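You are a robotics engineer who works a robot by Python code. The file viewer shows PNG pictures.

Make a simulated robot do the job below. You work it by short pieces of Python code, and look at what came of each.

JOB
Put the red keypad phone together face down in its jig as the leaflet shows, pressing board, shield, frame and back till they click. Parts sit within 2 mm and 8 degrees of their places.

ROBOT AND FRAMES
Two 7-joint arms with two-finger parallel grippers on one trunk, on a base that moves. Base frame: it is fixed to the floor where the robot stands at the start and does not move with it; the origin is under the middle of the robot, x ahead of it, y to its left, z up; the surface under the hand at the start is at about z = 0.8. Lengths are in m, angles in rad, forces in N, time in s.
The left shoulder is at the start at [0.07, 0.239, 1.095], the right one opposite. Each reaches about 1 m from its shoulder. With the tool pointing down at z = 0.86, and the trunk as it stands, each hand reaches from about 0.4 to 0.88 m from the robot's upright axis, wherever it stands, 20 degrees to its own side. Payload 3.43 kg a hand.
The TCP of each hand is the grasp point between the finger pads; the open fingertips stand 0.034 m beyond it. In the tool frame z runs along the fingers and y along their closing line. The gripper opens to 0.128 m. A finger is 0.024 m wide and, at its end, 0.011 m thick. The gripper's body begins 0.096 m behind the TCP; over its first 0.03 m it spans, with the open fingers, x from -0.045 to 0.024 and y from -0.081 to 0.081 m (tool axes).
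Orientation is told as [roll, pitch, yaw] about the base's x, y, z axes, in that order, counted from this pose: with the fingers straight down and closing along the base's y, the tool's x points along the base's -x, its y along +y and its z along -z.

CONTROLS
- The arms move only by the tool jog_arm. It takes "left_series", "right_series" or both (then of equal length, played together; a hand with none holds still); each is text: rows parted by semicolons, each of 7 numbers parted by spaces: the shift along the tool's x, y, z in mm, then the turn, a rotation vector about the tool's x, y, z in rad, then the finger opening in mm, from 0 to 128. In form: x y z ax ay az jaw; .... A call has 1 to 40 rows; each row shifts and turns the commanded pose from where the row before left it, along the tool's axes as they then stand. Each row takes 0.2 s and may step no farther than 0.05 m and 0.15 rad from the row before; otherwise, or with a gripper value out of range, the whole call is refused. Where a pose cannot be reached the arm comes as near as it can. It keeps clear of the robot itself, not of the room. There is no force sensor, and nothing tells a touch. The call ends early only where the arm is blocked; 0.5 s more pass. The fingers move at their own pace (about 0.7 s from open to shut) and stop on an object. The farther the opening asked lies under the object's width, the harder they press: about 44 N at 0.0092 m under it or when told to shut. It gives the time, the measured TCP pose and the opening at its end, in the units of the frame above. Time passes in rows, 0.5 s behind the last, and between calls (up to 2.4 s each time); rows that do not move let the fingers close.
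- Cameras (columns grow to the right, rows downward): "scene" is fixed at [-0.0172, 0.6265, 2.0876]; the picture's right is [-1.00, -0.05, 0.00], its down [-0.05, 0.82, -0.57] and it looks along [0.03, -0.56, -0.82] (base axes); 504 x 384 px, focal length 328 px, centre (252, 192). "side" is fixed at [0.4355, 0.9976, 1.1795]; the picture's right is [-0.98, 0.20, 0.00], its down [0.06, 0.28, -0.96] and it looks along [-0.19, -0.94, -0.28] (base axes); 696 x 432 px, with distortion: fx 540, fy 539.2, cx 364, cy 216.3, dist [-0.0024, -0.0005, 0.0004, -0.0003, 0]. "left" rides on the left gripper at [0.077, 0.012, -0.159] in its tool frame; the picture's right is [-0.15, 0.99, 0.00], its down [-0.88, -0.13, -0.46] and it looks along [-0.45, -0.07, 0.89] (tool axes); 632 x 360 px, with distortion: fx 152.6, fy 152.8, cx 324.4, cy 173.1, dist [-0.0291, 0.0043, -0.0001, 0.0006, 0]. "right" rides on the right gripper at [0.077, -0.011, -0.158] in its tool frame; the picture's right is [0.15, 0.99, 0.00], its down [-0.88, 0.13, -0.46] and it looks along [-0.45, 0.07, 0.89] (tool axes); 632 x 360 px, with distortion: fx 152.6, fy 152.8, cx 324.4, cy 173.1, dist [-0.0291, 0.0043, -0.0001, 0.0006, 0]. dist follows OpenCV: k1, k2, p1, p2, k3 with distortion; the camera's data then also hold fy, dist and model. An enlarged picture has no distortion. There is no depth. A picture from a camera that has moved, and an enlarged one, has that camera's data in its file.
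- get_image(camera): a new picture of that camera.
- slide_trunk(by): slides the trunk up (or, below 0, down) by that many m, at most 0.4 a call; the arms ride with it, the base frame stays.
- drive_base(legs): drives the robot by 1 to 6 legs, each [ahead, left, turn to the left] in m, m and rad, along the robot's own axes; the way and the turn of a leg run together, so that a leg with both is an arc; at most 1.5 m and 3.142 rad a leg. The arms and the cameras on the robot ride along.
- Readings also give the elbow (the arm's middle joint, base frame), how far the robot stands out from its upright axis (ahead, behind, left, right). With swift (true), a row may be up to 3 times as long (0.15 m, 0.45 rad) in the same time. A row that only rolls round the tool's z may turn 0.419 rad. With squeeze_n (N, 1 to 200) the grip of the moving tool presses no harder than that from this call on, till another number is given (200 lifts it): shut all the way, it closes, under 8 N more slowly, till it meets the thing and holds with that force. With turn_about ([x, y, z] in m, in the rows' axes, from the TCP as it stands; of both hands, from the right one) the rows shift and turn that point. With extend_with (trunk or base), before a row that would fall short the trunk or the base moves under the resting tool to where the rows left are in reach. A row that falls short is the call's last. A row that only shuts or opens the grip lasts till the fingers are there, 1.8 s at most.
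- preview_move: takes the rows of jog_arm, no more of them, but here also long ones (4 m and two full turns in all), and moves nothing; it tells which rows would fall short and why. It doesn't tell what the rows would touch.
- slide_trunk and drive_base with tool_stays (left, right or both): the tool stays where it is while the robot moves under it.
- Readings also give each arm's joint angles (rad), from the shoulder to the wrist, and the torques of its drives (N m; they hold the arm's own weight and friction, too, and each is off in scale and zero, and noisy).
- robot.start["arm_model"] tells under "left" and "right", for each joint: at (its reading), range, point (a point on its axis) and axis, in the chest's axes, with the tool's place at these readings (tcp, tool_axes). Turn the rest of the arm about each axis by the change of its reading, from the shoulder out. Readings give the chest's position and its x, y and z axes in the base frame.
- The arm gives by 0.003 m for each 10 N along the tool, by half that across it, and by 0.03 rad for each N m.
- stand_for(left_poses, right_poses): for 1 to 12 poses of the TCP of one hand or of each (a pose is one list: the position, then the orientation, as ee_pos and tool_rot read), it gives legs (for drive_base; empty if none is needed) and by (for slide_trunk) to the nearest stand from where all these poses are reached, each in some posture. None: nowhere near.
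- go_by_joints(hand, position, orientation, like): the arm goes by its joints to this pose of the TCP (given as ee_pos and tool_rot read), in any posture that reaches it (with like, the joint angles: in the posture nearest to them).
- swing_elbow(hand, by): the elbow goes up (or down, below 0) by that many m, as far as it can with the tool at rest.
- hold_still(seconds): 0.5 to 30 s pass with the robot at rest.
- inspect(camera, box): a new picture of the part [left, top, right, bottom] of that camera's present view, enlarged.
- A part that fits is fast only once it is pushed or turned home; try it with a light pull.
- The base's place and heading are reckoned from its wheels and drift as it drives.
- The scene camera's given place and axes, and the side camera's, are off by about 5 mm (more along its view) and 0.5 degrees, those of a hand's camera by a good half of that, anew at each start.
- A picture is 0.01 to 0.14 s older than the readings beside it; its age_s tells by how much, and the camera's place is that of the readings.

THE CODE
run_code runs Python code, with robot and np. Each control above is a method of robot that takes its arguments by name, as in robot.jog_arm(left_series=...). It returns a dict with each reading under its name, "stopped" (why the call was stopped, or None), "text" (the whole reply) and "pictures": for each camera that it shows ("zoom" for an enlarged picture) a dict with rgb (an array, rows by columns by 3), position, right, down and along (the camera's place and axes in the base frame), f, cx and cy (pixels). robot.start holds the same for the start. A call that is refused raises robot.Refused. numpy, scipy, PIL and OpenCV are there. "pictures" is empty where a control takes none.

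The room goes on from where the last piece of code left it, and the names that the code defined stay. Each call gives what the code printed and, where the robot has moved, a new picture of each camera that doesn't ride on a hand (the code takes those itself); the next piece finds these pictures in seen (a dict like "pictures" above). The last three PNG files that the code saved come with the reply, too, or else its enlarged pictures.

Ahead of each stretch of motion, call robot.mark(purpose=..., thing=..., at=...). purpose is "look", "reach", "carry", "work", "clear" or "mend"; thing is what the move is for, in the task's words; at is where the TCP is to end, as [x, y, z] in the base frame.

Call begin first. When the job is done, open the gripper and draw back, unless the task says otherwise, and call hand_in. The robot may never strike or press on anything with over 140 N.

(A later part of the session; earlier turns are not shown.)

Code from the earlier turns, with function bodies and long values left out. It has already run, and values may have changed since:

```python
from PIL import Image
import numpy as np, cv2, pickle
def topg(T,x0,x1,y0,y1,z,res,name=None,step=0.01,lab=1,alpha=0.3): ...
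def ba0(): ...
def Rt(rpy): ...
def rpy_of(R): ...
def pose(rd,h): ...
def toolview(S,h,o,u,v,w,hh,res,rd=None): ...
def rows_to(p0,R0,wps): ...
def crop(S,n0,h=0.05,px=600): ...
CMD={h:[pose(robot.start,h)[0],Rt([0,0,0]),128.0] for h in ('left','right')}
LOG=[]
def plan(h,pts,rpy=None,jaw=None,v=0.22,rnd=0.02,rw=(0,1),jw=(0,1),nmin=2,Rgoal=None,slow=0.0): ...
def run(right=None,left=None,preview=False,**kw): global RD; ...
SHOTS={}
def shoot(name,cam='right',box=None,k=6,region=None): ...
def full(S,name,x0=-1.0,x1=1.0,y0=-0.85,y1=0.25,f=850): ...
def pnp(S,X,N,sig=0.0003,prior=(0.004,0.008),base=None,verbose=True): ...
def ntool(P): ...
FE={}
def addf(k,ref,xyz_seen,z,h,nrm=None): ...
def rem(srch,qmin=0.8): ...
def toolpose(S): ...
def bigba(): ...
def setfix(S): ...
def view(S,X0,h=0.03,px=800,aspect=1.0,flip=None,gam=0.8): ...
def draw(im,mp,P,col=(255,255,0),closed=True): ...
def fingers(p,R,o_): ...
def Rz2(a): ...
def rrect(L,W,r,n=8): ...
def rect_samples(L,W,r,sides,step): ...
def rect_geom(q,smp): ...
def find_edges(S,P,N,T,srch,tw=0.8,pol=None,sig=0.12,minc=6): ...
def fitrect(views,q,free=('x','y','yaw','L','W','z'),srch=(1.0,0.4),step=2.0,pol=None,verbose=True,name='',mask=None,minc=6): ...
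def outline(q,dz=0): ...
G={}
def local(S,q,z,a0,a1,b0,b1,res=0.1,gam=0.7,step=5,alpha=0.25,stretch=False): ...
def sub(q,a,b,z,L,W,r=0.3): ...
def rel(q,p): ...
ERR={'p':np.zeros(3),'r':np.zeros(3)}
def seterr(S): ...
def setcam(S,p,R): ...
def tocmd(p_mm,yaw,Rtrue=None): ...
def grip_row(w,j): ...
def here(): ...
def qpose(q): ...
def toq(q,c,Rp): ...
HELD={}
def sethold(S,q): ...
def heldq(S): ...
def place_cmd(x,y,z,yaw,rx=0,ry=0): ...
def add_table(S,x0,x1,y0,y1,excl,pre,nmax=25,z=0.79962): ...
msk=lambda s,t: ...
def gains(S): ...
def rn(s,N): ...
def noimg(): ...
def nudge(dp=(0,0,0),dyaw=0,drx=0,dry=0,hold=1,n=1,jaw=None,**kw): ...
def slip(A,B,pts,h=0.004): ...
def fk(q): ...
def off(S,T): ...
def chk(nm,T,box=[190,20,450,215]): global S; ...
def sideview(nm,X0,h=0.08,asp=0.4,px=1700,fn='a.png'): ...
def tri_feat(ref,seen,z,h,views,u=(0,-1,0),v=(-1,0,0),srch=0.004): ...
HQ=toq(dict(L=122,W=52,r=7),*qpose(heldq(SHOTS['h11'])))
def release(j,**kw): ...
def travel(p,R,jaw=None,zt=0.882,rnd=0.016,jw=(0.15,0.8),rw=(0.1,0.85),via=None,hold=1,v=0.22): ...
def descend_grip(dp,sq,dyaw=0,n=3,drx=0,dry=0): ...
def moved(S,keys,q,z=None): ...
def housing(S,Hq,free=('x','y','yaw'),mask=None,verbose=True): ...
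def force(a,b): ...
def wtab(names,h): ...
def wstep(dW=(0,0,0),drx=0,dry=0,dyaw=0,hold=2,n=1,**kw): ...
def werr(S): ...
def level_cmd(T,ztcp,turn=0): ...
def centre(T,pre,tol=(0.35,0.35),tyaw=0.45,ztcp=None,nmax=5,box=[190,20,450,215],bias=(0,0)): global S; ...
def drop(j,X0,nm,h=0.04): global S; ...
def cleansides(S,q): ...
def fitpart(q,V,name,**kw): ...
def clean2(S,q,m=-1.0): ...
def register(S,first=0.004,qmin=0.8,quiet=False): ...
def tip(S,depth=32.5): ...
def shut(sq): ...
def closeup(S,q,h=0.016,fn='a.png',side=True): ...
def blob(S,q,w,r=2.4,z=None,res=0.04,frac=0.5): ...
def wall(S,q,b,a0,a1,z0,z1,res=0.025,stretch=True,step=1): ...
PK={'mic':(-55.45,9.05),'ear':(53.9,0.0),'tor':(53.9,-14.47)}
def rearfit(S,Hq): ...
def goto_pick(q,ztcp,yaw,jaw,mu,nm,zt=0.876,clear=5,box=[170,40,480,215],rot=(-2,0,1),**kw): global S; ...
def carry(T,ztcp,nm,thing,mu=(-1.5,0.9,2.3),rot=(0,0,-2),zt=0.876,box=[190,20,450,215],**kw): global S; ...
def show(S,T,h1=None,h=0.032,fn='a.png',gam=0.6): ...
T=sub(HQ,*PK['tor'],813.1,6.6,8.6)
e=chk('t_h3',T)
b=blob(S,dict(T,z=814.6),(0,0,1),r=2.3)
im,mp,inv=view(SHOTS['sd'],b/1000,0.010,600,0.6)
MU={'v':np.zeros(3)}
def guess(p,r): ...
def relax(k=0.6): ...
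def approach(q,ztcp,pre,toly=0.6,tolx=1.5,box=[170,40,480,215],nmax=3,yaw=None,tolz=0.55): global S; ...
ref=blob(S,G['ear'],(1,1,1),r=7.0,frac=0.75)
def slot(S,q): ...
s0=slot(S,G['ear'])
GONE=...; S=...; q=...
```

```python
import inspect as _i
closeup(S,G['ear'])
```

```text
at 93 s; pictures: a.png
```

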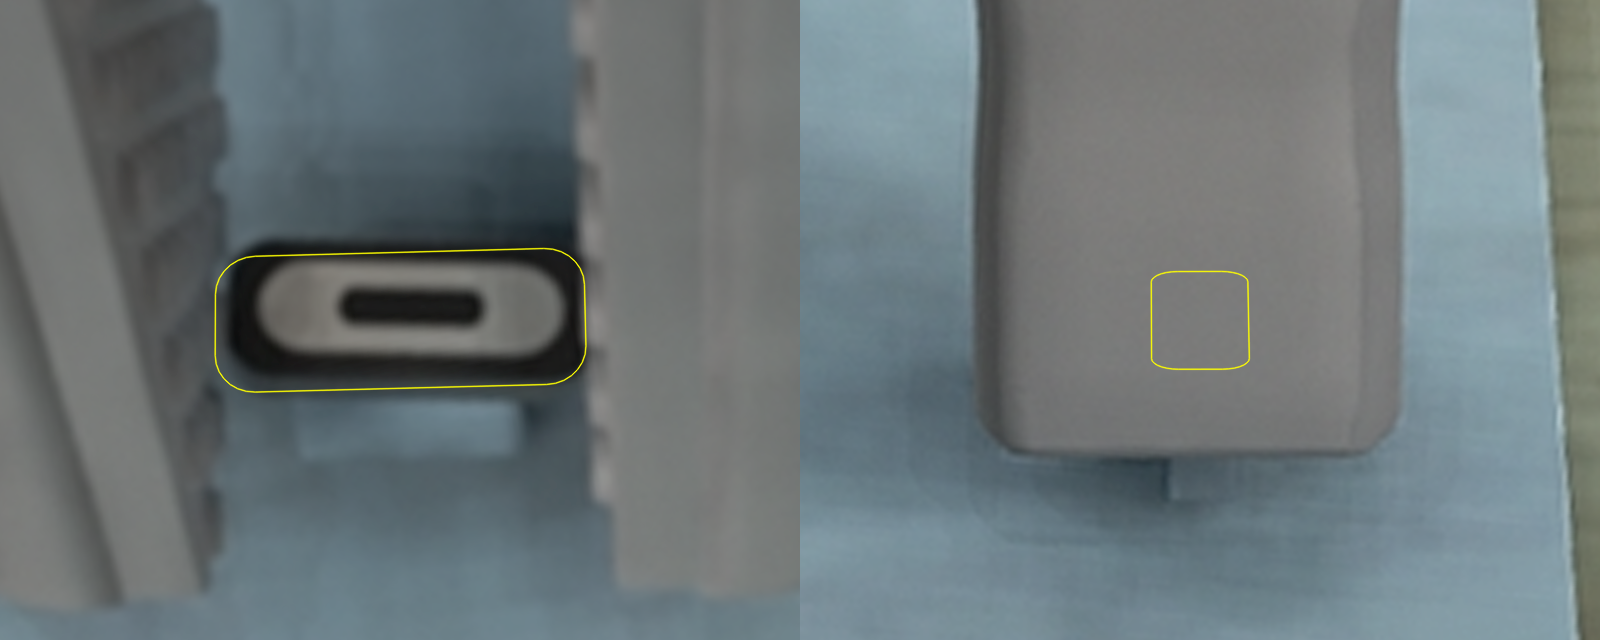

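```python
HELD['c']=np.array([0.5,-0.14,32.0])/1000
T=sub(HQ,*PK['ear'],813.1,6.6,15.6)
carry(T,854.7,'e_h1','earpiece')
h1,xb=housing(S,HQ)
off(S,T); show(S,T,h1)
```

```text
t=98.0 n=21 cmd [ 605.64 -314.22  852.4 ] read-cmd [-0.24  2.32  1.2 ] rot [ 0.  -3.  -4.8] open 14.4 stopped None
e_h1 n 14 median 0.098 bad [] edges {'jig': (44, 0.03), 'rb': (19, 0.02), 'mat': (10, 0.02)}
e_h1 tool [ 605.06 -312.43  854.49] rpy deg [ 0.19 -0.24  0.33] err [-0.57  1.79  2.09] [ 3.4 -4.1 -3.1]
housing L=122.07 W=52.10 r=7.00 x=549.65 y=-313.97 z=818.85 rx=0.00 ry=0.00 yaw=0.56  | e_h1 F8:-0.00 L54:-0.06 R54:-0.03
   x from the inner back edge 549.79
   offset a 1.07 b 0.98 z 822.48 yaw -0.06 tilt 0.09 -0.02
at 98 s; pictures: scene, side, a.png
```

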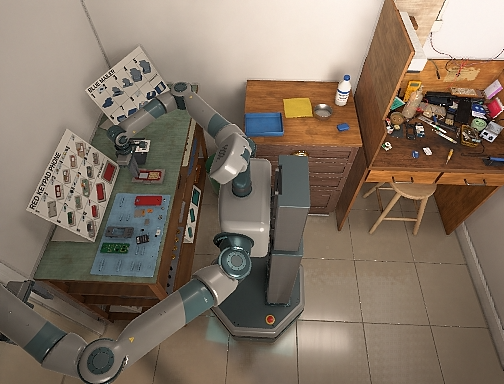

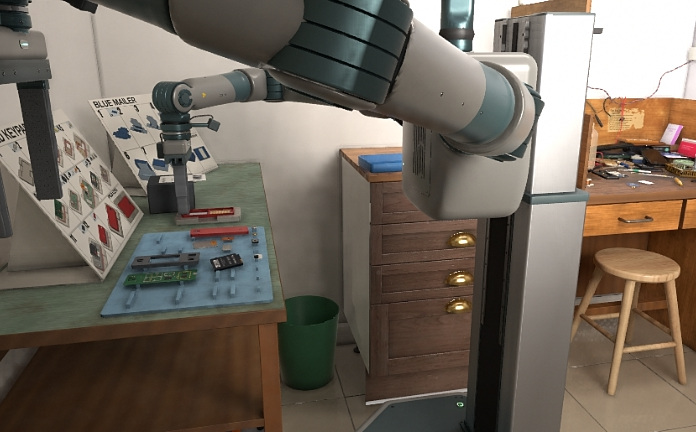

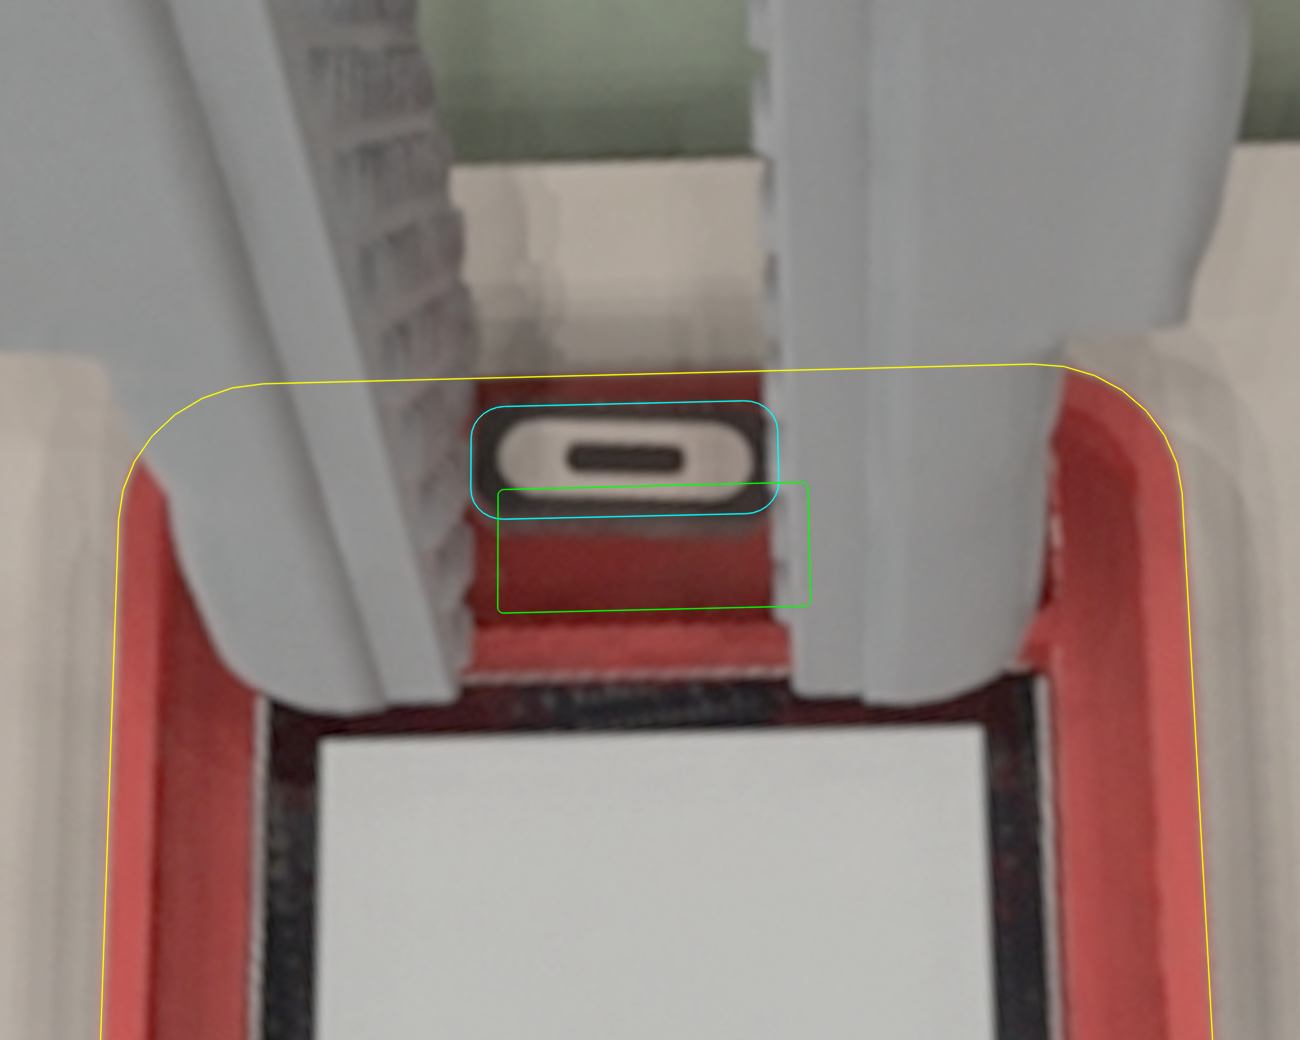

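```python
nudge((-0.5,-0.45,0.1),hold=4)
chk('e_h2',T); show(S,T,h1)
```

```text
t=99.1 n=5 cmd [ 605.14 -314.67  852.5 ] read-cmd [-1.44  2.17  1.8 ] rot [ 0.  -3.  -4.8] open 14.4 stopped None
e_h2 n 14 median 0.057 bad [] edges {'jig': (44, 0.03), 'rb': (19, 0.02), 'mat': (10, 0.03)}
e_h2 tool [ 604.01 -312.46  854.67] rpy deg [ 0.19 -0.25  0.33] err [-1.13  2.21  2.17] [ 3.4 -4.4 -3.1]
   cmd rpy [0.    0.    0.507] [1.656, 0.895, -1.691, 1.791, -1.532, 1.503, -2.257]
   offset a 0.02 b 0.97 z 822.67 yaw -0.06 tilt 0.09 -0.04
at 99 s; pictures: scene, side, a.png
```

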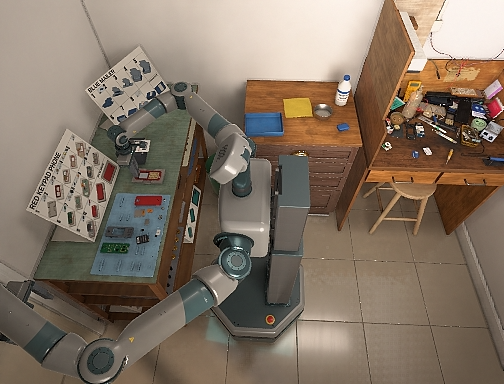

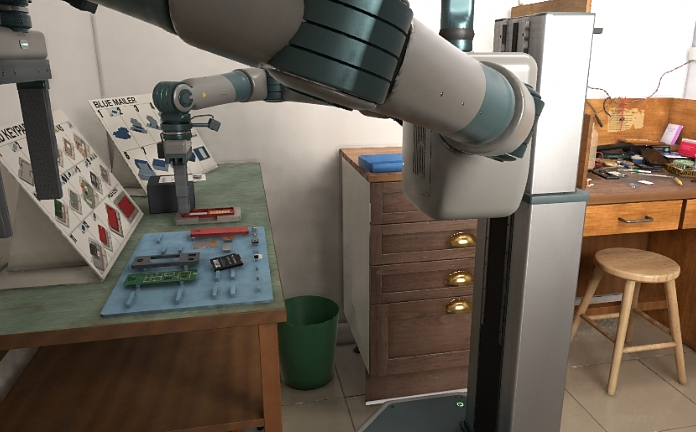

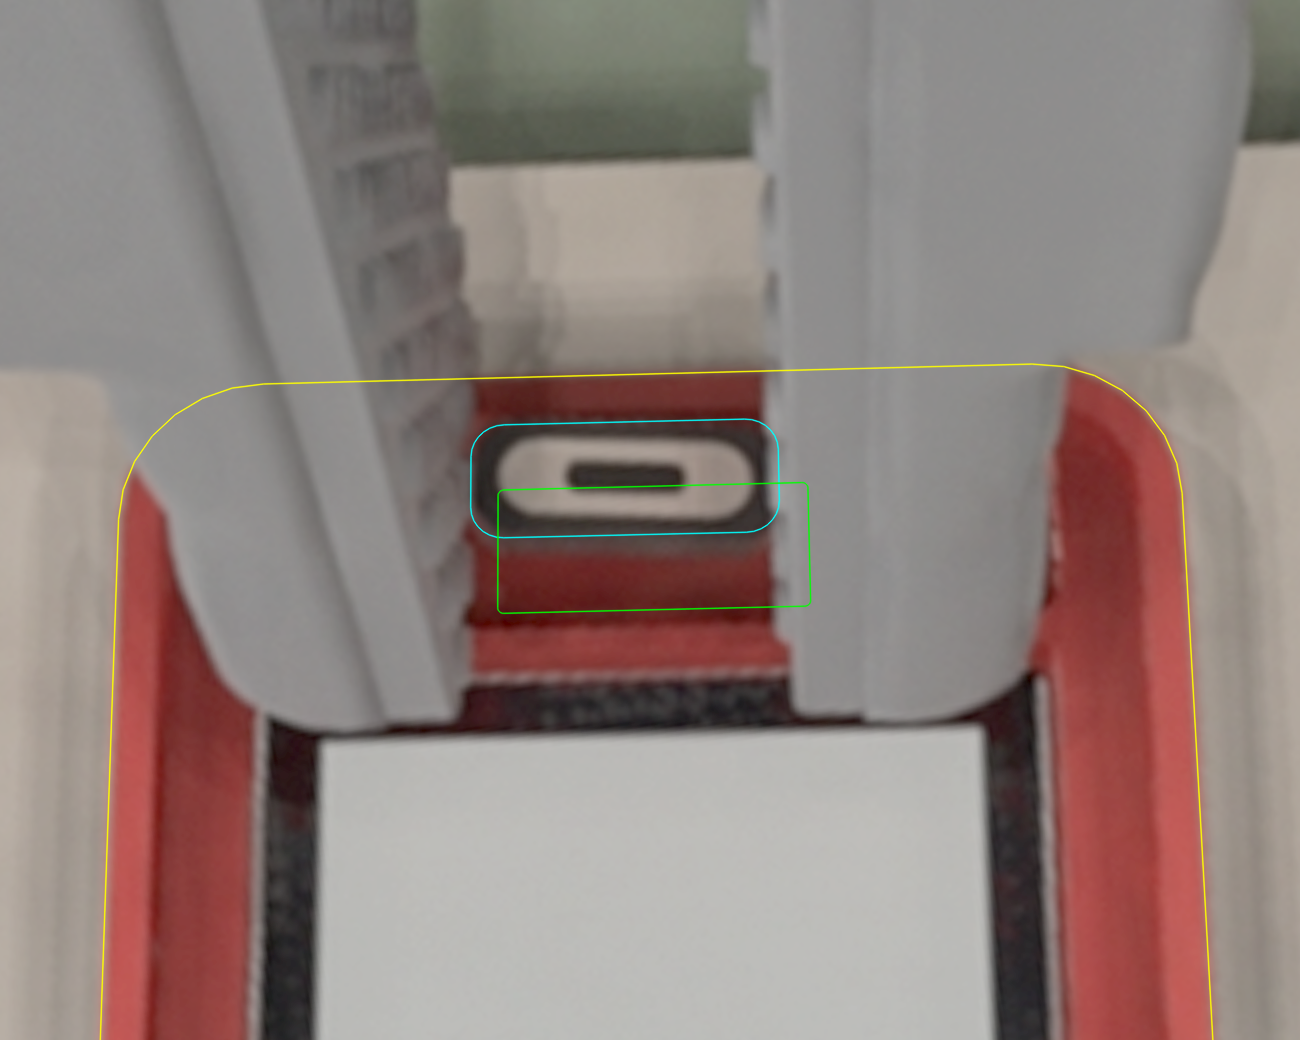

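```python
nudge((0,-0.5,0),hold=4)
chk('e_h3',T); show(S,T,h1)
```

```text
t=100.2 n=5 cmd [ 605.14 -315.17  852.5 ] read-cmd [-1.44  2.77  1.8 ] rot [ 0.  -3.  -4.8] open 14.4 stopped None
e_h3 n 14 median 0.068 bad [] edges {'jig': (44, 0.03), 'rb': (18, 0.02), 'mat': (10, 0.04)}
e_h3 tool [ 604.01 -312.41  854.66] rpy deg [ 0.19 -0.25  0.34] err [-1.13  2.76  2.16] [ 3.4 -4.4 -3. ]
   cmd rpy [0.    0.    0.507] [1.656, 0.895, -1.691, 1.791, -1.532, 1.503, -2.257]
   offset a 0.02 b 1.02 z 822.66 yaw -0.06 tilt 0.09 -0.04
at 100 s; pictures: scene, side, a.png
```

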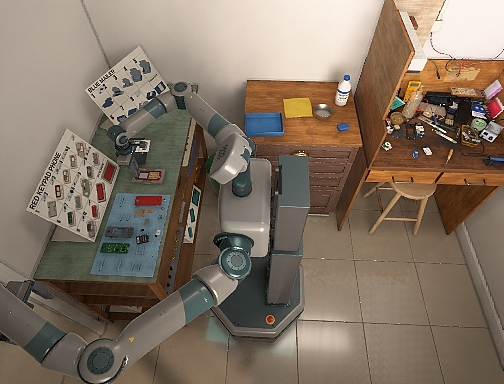

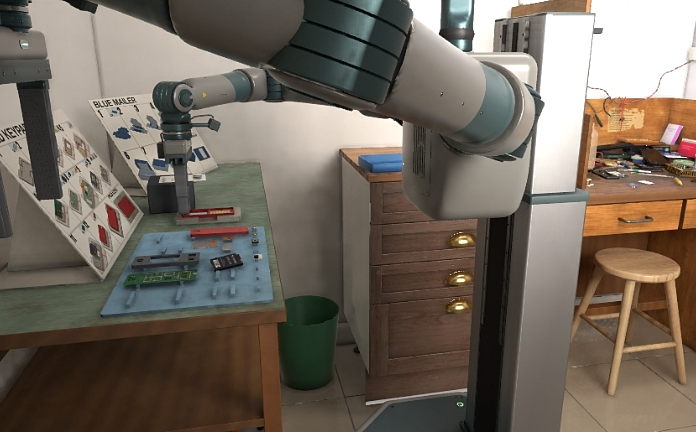

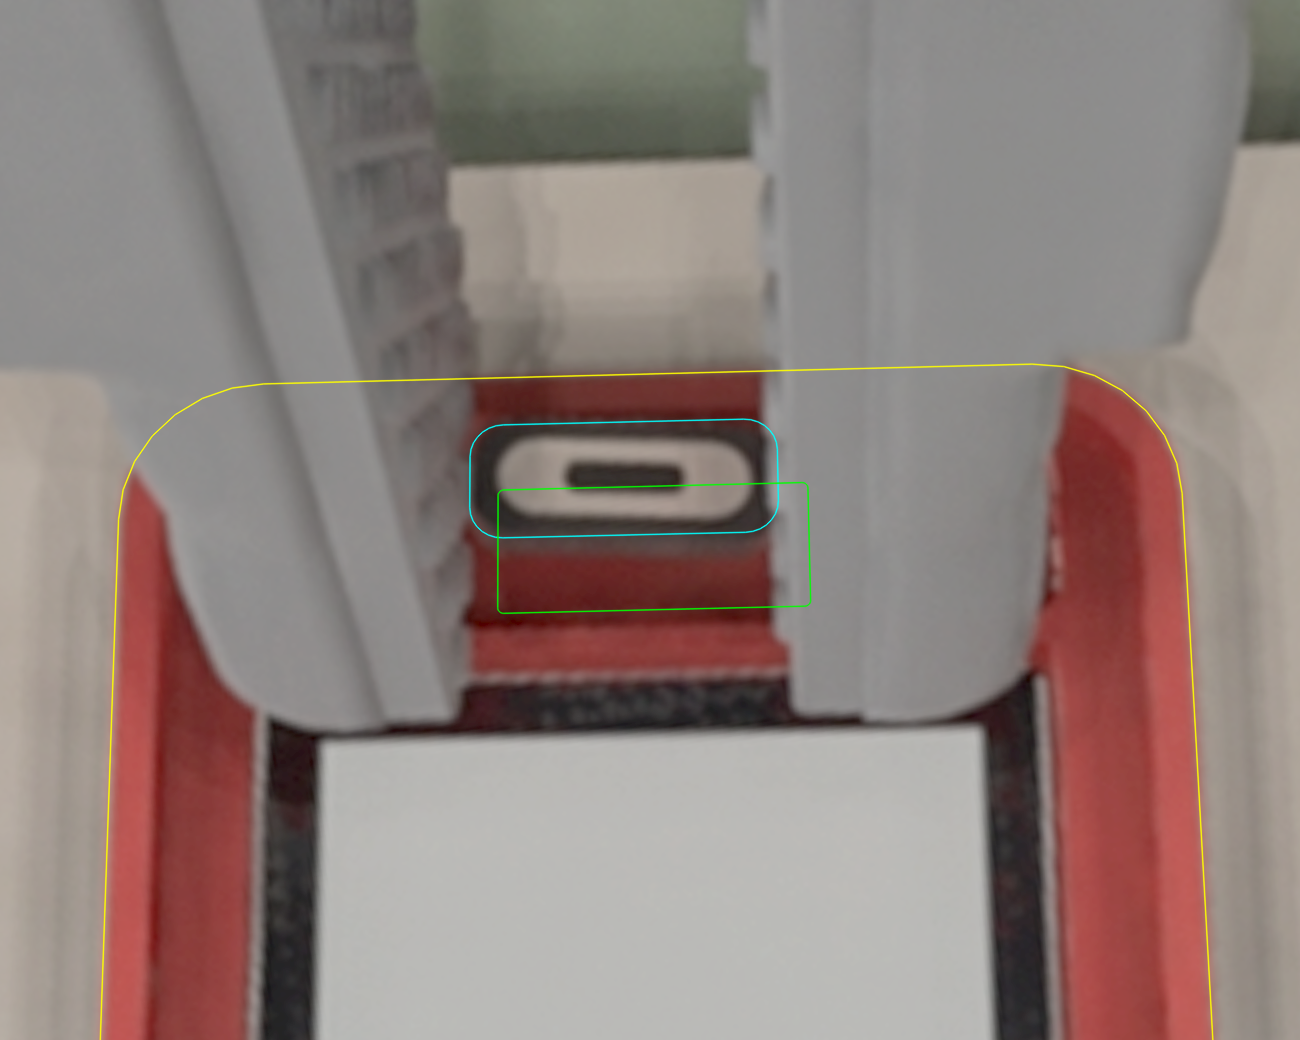

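```python
for c,R,j,r in LOG[-45:]:
    p,Rr=pose(r,'right')
    print(r['t'],np.round(c*1000,2),np.round(p*1000,2),np.round((p-c)*1000,2),np.round(np.degrees(rpy_of(R)),2),np.round(np.degrees(rpy_of(Rr)),2),round(float(j),1))
print(force(LOG[-3][3],LOG[-1][3]))
```

```text
22.8 [ 551.63 -315.11  846.44] [ 549.5 -314.2  848.5] [-2.13  0.91  2.06] [-0.44 -0.13  0.87] [-0.17  0.    1.03] 0.0
23.5 [ 551.63 -315.11  844.44] [ 550.6 -314.2  846.7] [-1.03  0.91  2.26] [-0.44 -0.13  0.87] [-0.29  0.    1.03] 0.0
24.2 [ 551.83 -314.61  844.44] [ 550.6 -314.1  846.5] [-1.23  0.51  2.06] [-0.44 -0.13  0.95] [-0.29  0.    1.03] 0.0
25.1 [ 551.83 -314.11  841.44] [ 551.1 -313.4  845.3] [-0.73  0.71  3.86] [-0.44 -0.13  0.95] [-0.29 -0.11  1.03] 0.0
25.7 [ 551.83 -314.11  841.44] [ 550.4 -313.6  843.8] [-1.43  0.51  2.36] [-0.44 -0.13  0.95] [-0.29 -0.11  1.03] 62.0
29.7 [497.6  77.8 852.8] [497.   77.2 853.3] [-0.6 -0.6  0.5] [0.  0.  0.5] [-0.17  0.17  0.92] 47.0
31.8 [496.6  77.8 844.8] [495.6  80.  846.2] [-1.   2.2  1.4] [0.  0.  0.5] [-0.29  0.17  0.8 ] 0.0
35.8 [ 523.43 -314.76  852.74] [ 521.  -313.7  854. ] [-2.43  1.06  1.26] [-0.5   0.13  0.88] [-0.52  0.17  0.69] 0.0
36.4 [ 523.43 -314.76  851.74] [ 521.3 -313.7  854.1] [-2.13  1.06  2.36] [-1.   -0.07  0.88] [-1.09  0.23  0.63] 0.0
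37.3 [ 523.43 -314.76  850.74] [ 521.2 -313.7  853.9] [-2.23  1.06  3.16] [-1.01 -0.4   0.88] [-0.86 -0.34  0.69] 0.0
38.2 [ 523.43 -314.76  851.74] [ 521.6 -313.6  854.1] [-1.83  1.16  2.36] [-1.01 -0.4   0.88] [-0.97 -0.23  0.69] 0.0
38.9 [ 523.38 -314.76  851.74] [ 521.3 -313.5  854.2] [-2.08  1.26  2.46] [-1.    0.02  0.88] [-0.97 -0.34  0.69] 0.0
39.6 [ 523.38 -314.76  851.74] [ 521.5 -313.6  854. ] [-1.88  1.16  2.26] [-1.    0.24  0.88] [-1.09  0.23  0.69] 0.0
40.2 [ 523.38 -314.76  851.74] [ 521.4 -313.5  854. ] [-1.98  1.26  2.26] [-1.    0.24  0.88] [-0.97  0.23  0.69] 48.0
44.7 [496.2 147.6 850.7] [495.1 148.7 851.7] [-1.1  1.1  1. ] [ 0.17 -0.    0.49] [-0.06 -0.06  0.69] 45.0
47.1 [495.2 146.6 843.7] [496.1 148.  845.1] [0.9 1.4 1.4] [ 0.17 -0.    0.49] [-0.   -0.23  0.69] 0.0
51.6 [ 574.51 -314.66  852.9 ] [ 573.4 -315.4  855.4] [-1.11 -0.74  2.5 ] [-0.11  0.09  0.93] [-0.17  0.11  0.8 ] 0.0
52.3 [ 574.71 -312.91  852.9 ] [ 572.3 -313.4  855. ] [-2.41 -0.49  2.1 ] [-0.11  0.09  0.93] [-0.17  0.23  0.8 ] 0.0
52.9 [ 575.21 -313.75  852.9 ] [ 573.9 -312.7  854.9] [-1.31  1.05  2.  ] [-0.11  0.09  0.93] [-0.17  0.23  0.8 ] 0.0
53.3 [ 575.21 -314.35  852.9 ] [ 573.9 -312.8  854.9] [-1.31  1.55  2.  ] [-0.11  0.09  0.93] [-0.17  0.23  0.8 ] 0.0
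53.8 [ 574.71 -314.35  852.9 ] [ 573.9 -312.8  854.9] [-0.81  1.55  2.  ] [-0.11  0.09  0.93] [-0.17  0.23  0.8 ] 0.0
55.5 [ 574.71 -314.35  852.9 ] [ 572.3 -313.5  854.7] [-2.41  0.85  1.8 ] [-0.11  0.59  0.93] [-0.29  0.63  0.86] 0.0
56.6 [ 575.21 -314.35  851.9 ] [ 575.  -312.4  854.9] [-0.21  1.95  3.  ] [-0.11  0.59  0.93] [-0.29  0.63  0.86] 0.0
57.5 [ 575.21 -314.35  851.9 ] [ 575.  -312.5  854.5] [-0.21  1.85  2.6 ] [-0.11  0.59  0.93] [-0.17  0.86  0.8 ] 46.0
61.5 [440.6  55.1 850.7] [437.9  56.8 851.9] [-2.7  1.7  1.2] [0.12 0.11 0.43] [-0.11  0.46  0.52] 16.0
62.8 [440.61  53.32 845.02] [439.3  53.9 846.4] [-1.31  0.58  1.38] [0.12 0.11 0.43] [-0.11  0.46  0.52] 16.0
63.7 [440.6   54.69 845.02] [441.1  55.8 847. ] [0.5  1.11 1.98] [0.12 0.11 0.43] [-0.11  0.46  0.4 ] 16.0
64.5 [440.6   54.69 845.02] [441.   55.6 847.1] [0.4  0.91 2.08] [0.12 0.11 0.43] [-0.29  0.    0.52] 0.0
68.6 [ 496.03 -306.44  852.4 ] [ 495.4 -304.8  853.5] [-0.63  1.64  1.1 ] [0.   0.   0.64] [-0.17  0.    0.52] 0.0
69.2 [ 496.03 -306.44  852.4 ] [ 495.1 -305.3  854.5] [-0.93  1.14  2.1 ] [0.   0.   0.64] [-0.17  0.11  0.52] 16.0
73.8 [440.1  100.76 849.5 ] [440.  101.5 851.2] [-0.1   0.74  1.7 ] [ 0.11 -0.    0.44] [-0.29  0.11  0.4 ] 16.0
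75.1 [440.11 100.24 845.25] [438.2 102.7 846.6] [-1.91  2.46  1.35] [ 0.11 -0.    0.44] [-0.29  0.11  0.52] 16.0
76.1 [440.11 100.24 845.25] [438.5 101.1 847.1] [-1.61  0.86  1.85] [ 0.11 -0.    0.44] [0.17 0.23 0.34] 0.0
76.8 [440.11 100.24 845.25] [438.6 101.7 846.6] [-1.51  1.46  1.35] [ 0.11 -0.    0.44] [ 0.11 -0.06  0.34] 13.0
77.5 [440.11 100.24 845.25] [438.7 101.4 846.7] [-1.41  1.16  1.45] [ 0.11 -0.    0.44] [0.06 0.17 0.34] 0.0
82.1 [ 604.88 -328.74  852.4 ] [ 604.9 -328.2  854.3] [0.02 0.54 1.9 ] [0.   0.   0.61] [0.11 0.17 0.34] 0.0
83.2 [ 604.68 -327.94  852.7 ] [ 604.  -327.3  855.5] [-0.68  0.64  2.8 ] [0.   0.   0.61] [0.11 0.17 0.34] 0.0
84.3 [ 604.68 -328.79  852.7 ] [ 604.4 -327.6  854.4] [-0.28  1.19  1.7 ] [0.   0.   0.61] [0.11 0.17 0.34] 0.0
84.9 [ 604.68 -328.79  852.7 ] [ 604.3 -327.6  854.4] [-0.38  1.19  1.7 ] [0.   0.   0.61] [0.11 0.29 0.34] 14.0
90.1 [440.04 146.3  849.6 ] [441.9 148.3 850.3] [1.86 2.   0.7 ] [ 0.11 -0.    0.44] [-0.17  0.17  0.29] 21.0
91.4 [439.64 145.87 845.08] [439.6 146.7 847.2] [-0.04  0.83  2.12] [ 0.11 -0.    0.44] [-0.17  0.17  0.29] 21.0
93.1 [439.64 145.87 845.08] [439.2 146.7 847.4] [-0.44  0.83  2.32] [ 0.11 -0.    0.44] [ 0.   -0.06  0.23] 0.0
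98.0 [ 605.64 -314.22  852.4 ] [ 605.4 -311.9  853.6] [-0.24  2.32  1.2 ] [0.   0.   0.51] [ 0.   -0.17  0.23] 0.0
99.1 [ 605.14 -314.67  852.5 ] [ 603.7 -312.5  854.3] [-1.44  2.17  1.8 ] [0.   0.   0.51] [ 0.   -0.17  0.23] 0.0
100.2 [ 605.14 -315.17  852.5 ] [ 603.7 -312.4  854.3] [-1.44  2.77  1.8 ] [0.   0.   0.51] [ 0.   -0.17  0.23] 0.0
[-0.1  0.   0.6]
at 100 s; pictures: none, as the robot has not moved
```

```python
nudge((0,-0.3,0),hold=4)
chk('e_h4',T); noimg()
```

```text
t=101.3 n=5 cmd [ 605.14 -315.47  852.5 ] read-cmd [0.06 2.37 2.3 ] rot [ 0.  -3.  -4.8] open 14.4 stopped None
e_h4 n 14 median 0.047 bad [] edges {'jig': (44, 0.02), 'rb': (20, 0.03), 'mat': (10, 0.03)}
e_h4 tool [ 604.04 -313.39  854.71] rpy deg [ 0.19 -0.25  0.33] err [-1.09  2.08  2.21] [ 3.3 -4.3 -3.2]
   cmd rpy [0.    0.    0.507] [1.656, 0.897, -1.691, 1.789, -1.532, 1.503, -2.258]
   offset a 0.04 b 0.04 z 822.70 yaw -0.07 tilt 0.08 -0.04
at 101 s; pictures: scene, side, _.png
```

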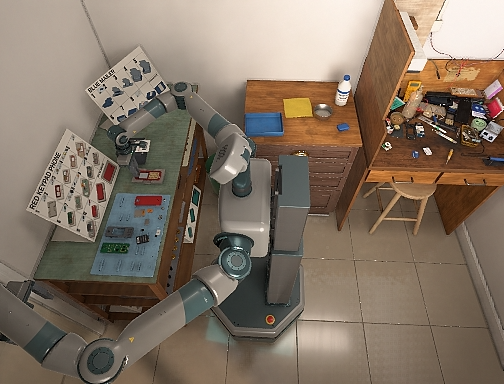

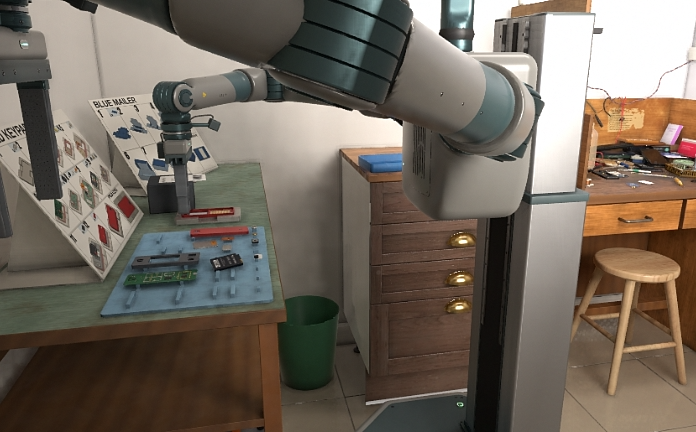

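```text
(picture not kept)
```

```python
robot.mark(purpose='clear',thing='earpiece',at=[0.604,-0.3134,0.8547])
drop(21,[T['x']/1000,T['y']/1000,0.813],'e_rel',h=0.03)
```

```text
t=102.5 n=1 cmd [ 605.14 -315.47  852.5 ] read-cmd [-0.34  2.77  1.6 ] rot [ 0.  -1.  -4.8] open 19.6 stopped None
e_rel n 14 median 0.079 bad [] edges {'jig': (44, 0.03), 'rb': (18, 0.02), 'mat': (10, 0.03)}
e_rel tool [ 604.01 -313.23  853.94] rpy deg [ 0.17 -0.1   0.33] err [-1.13  2.24  1.44] [ 3.1 -1.8 -3.1]
at 103 s; pictures: scene, side, a.png, b.png
```

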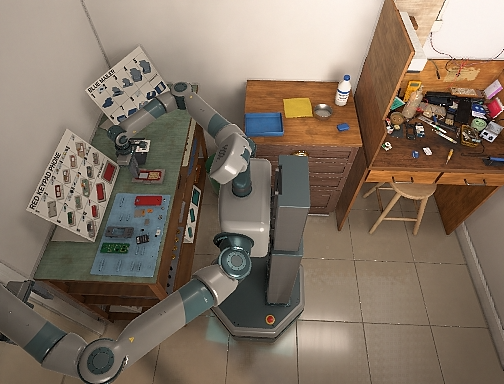

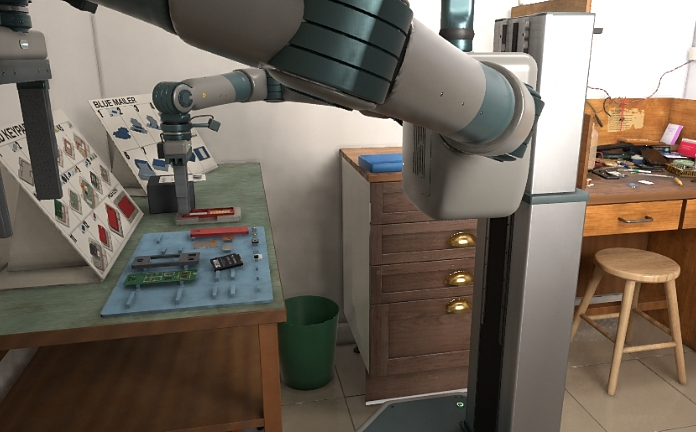

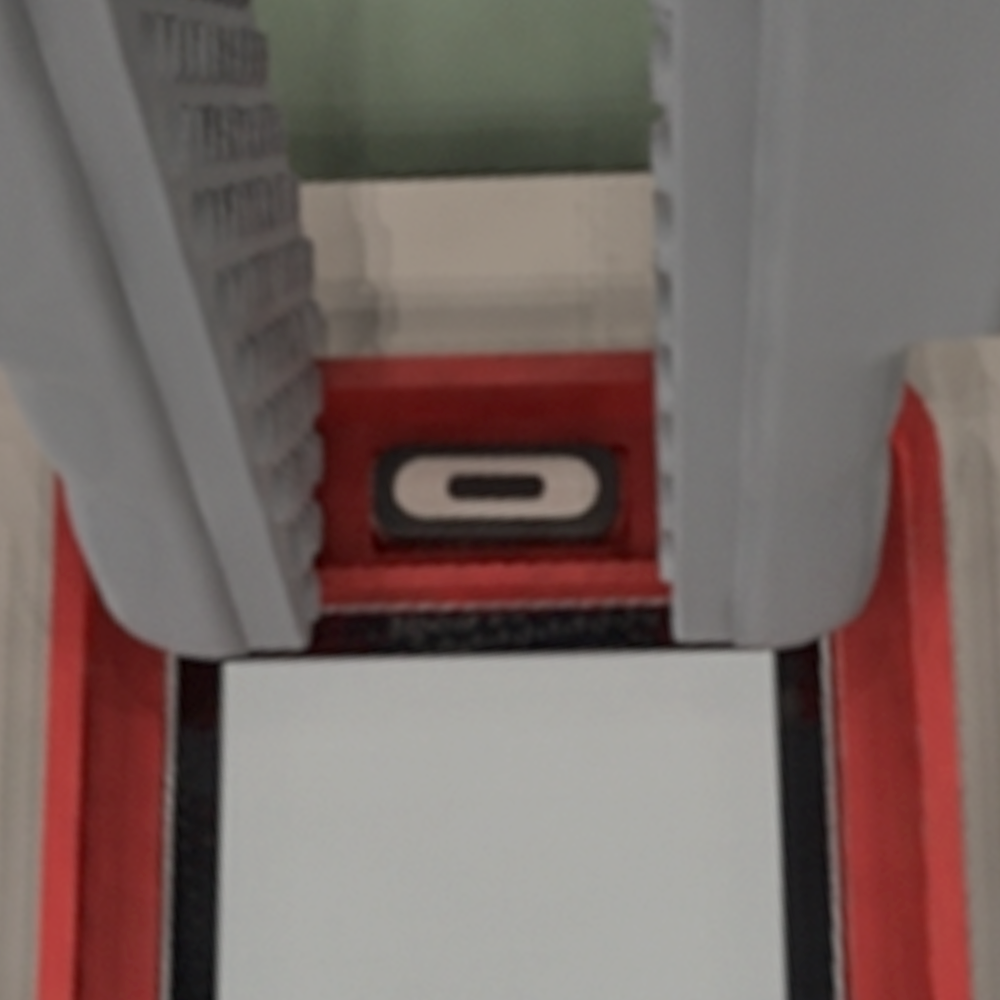

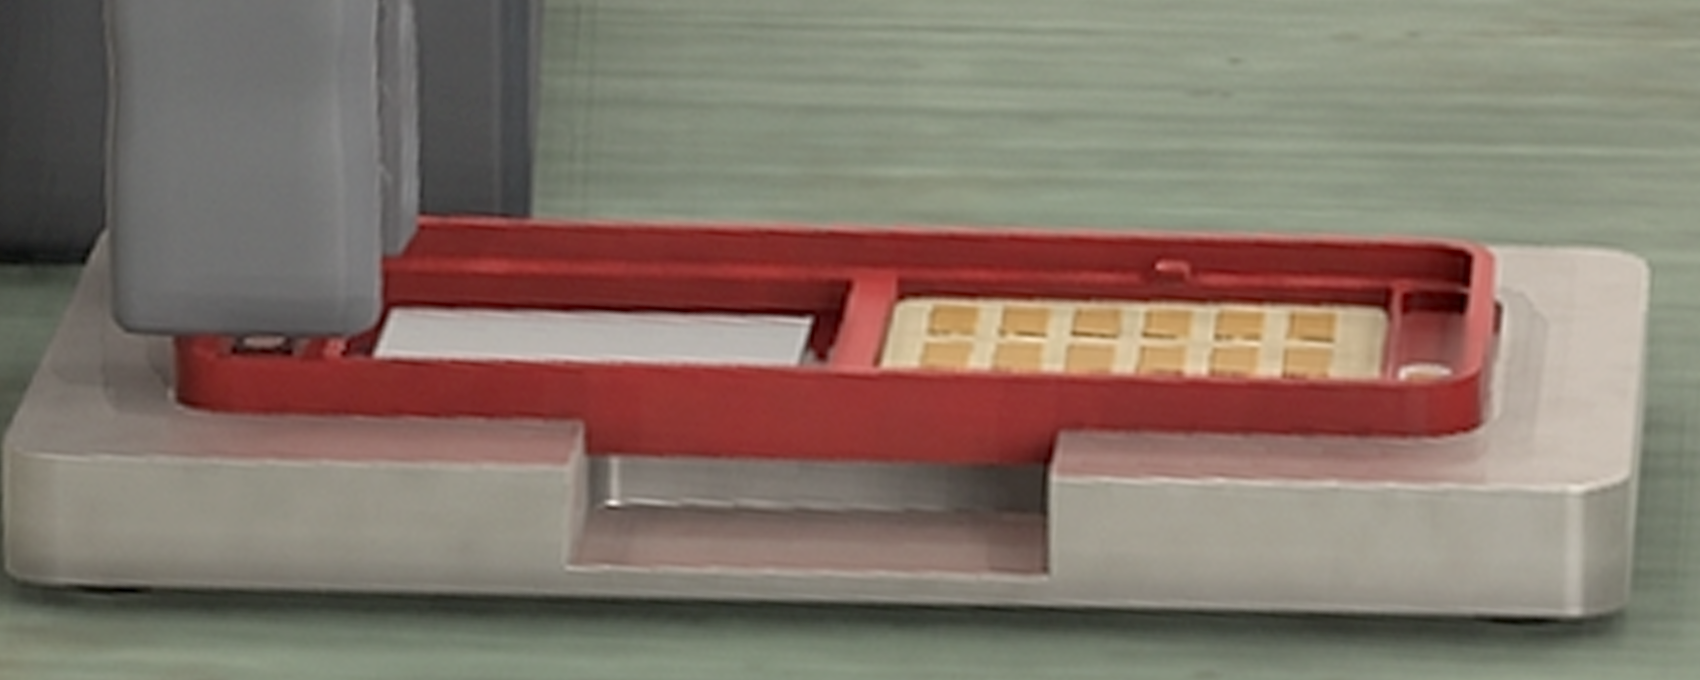

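```python
Sd=SHOTS['sd']
for z in (813.6,814.2,814.8,815.4,816.2):
    q=slot(S,dict(T,z=z)); print(z,rel(HQ,q))
ims=[]
im,mp,inv=view(Sd,[T['x']/1000,T['y']/1000,0.815],0.012,800,0.6)
for z,col in ((814.2,(0,255,0)),(816.2,(255,255,0))):
    q=slot(S,dict(T,z=z)); draw(im,mp,outline(dict(q,L=4.2,W=12.6,r=2)),col)
Image.fromarray(im).save('a.png')
for nm in ['v1','v2','v3','v3b','k_hov','l_hov','m_hov']:
    print(nm,np.round(SHOTS[nm].t*1000))
topg(SHOTS['v3'],0.42,0.60,-0.215,0.02,0.807,0.00018,'b.png')
topg(SHOTS['v2'],0.42,0.60,-0.215,0.02,0.807,0.00018,'c.png')
```

```text
813.6 [54.45  0.21 -5.1   0.    1.6   5.8 ]
814.2 [54.22  0.18 -4.5   0.    1.6   5.8 ]
814.8 [54.    0.16 -3.9   0.    1.6   5.8 ]
815.4 [53.77  0.13 -3.3   0.    1.6   5.8 ]
816.2 [53.47  0.09 -2.5   0.    1.6   5.8 ]
v1 [ 441. -148. 1149.]
v2 [ 487.   22. 1083.]
v3 [ 523.  142. 1054.]
v3b [ 522.  143. 1052.]
k_hov [ 420.   69. 1021.]
l_hov [ 418.  139. 1019.]
m_hov [ 363.   49. 1020.]
at 103 s; pictures: a.png, b.png, c.png
```

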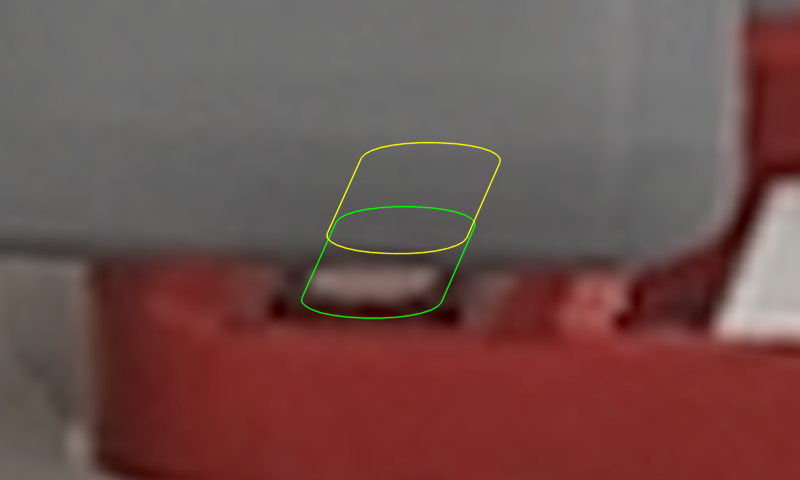

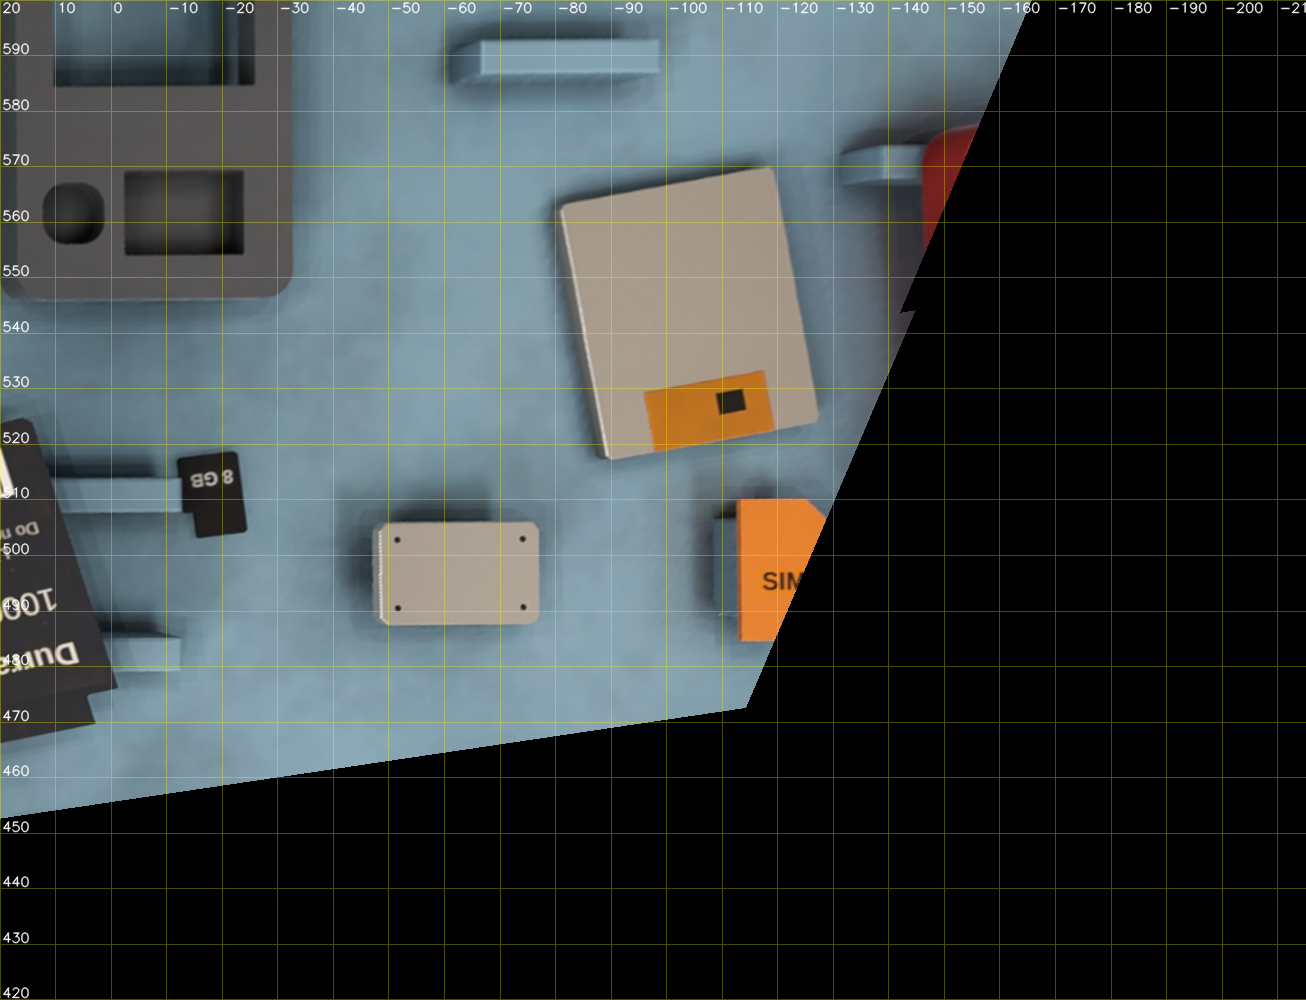

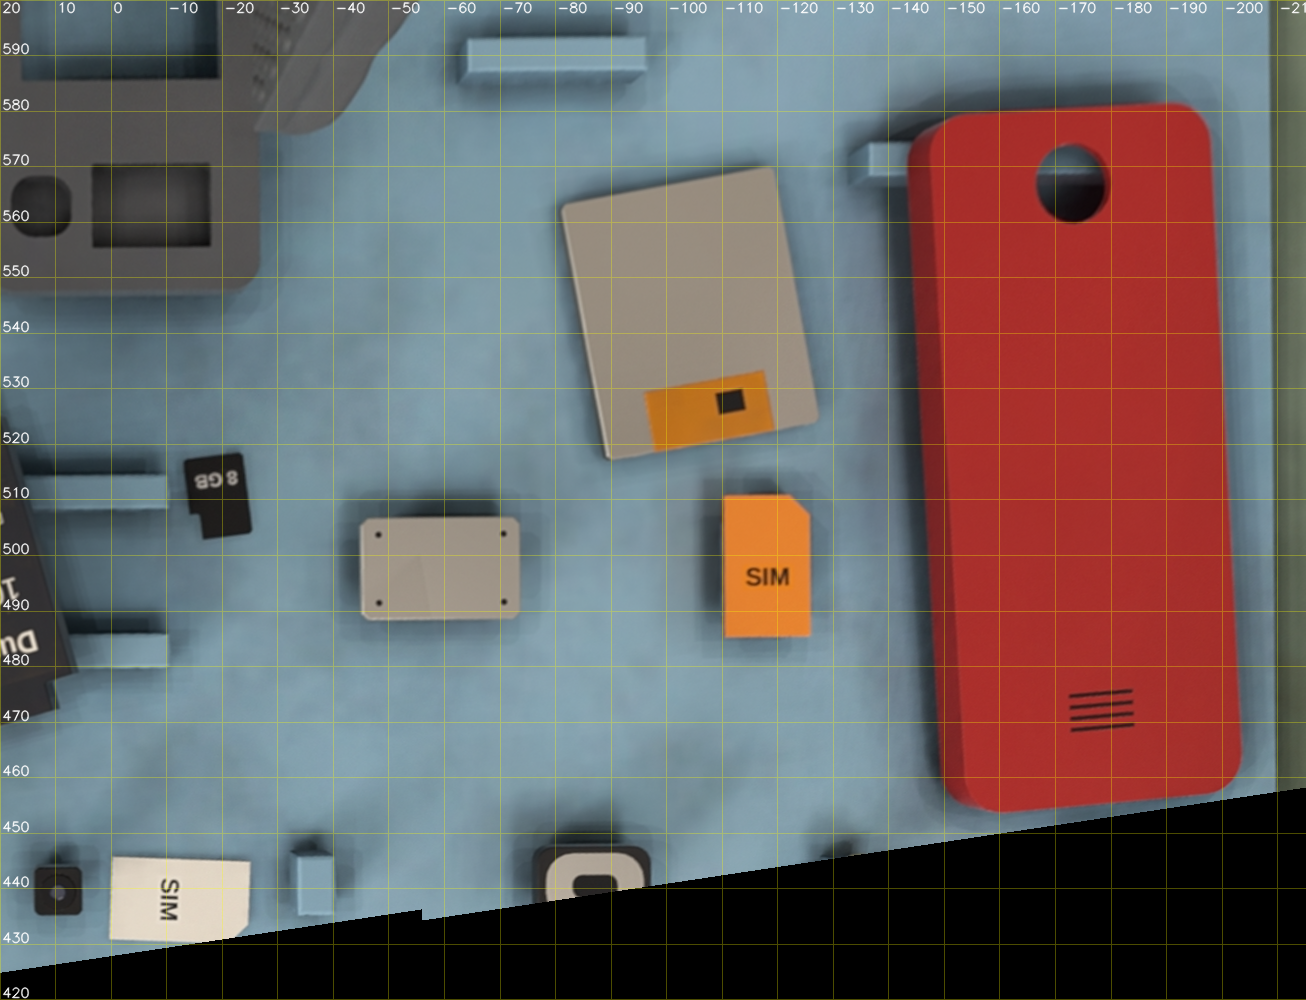

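```python
q=dict(x=543.5,y=-104,yaw=10,L=46,W=38,r=1.2,z=807)
q=fitrect([(v,cleansides(SHOTS[v],q)) for v in ['v1','v2','v3']],q,name='disp',step=1.0,srch=(1.2,0.4))
q=fitpart(q,['v1','v2','v3'],'disp')
G['disp']=q
print(FE['d1']['X']*1000,FE['d2']['X']*1000)
ims=[]
for v in ['v1','v2','v3','side1']:
    im,mp,inv=view(SHOTS[v],[0.5435,-0.104,0.807],0.04,700,0.9); draw(im,mp,outline(q)); ims.append(im)
Image.fromarray(np.vstack([np.hstack(ims[:2]),np.hstack(ims[2:])])).save('a.png')
```

```text
disp x=543.59 y=-104.36 yaw=10.41 L=46.93 W=38.89 r=1.20 z=806.90  | v1 F36:-0.08 L44:+0.00 | v2 F36:+0.01 R44:-0.02 | v3 F36:+0.02 B36:+0.01 R44:+0.02
disp x=543.59 y=-104.36 yaw=10.41 L=46.93 W=38.90 r=1.20 z=806.90  | v1 F36:-0.08 L44:-0.00 | v2 F36:+0.02 R44:-0.02 | v3 F36:+0.02 B36:+0.01 R44:+0.02
[ 527.4263 -110.9409  807.1784] [527.9451 -97.2782 806.9439]
at 103 s; pictures: a.png
```

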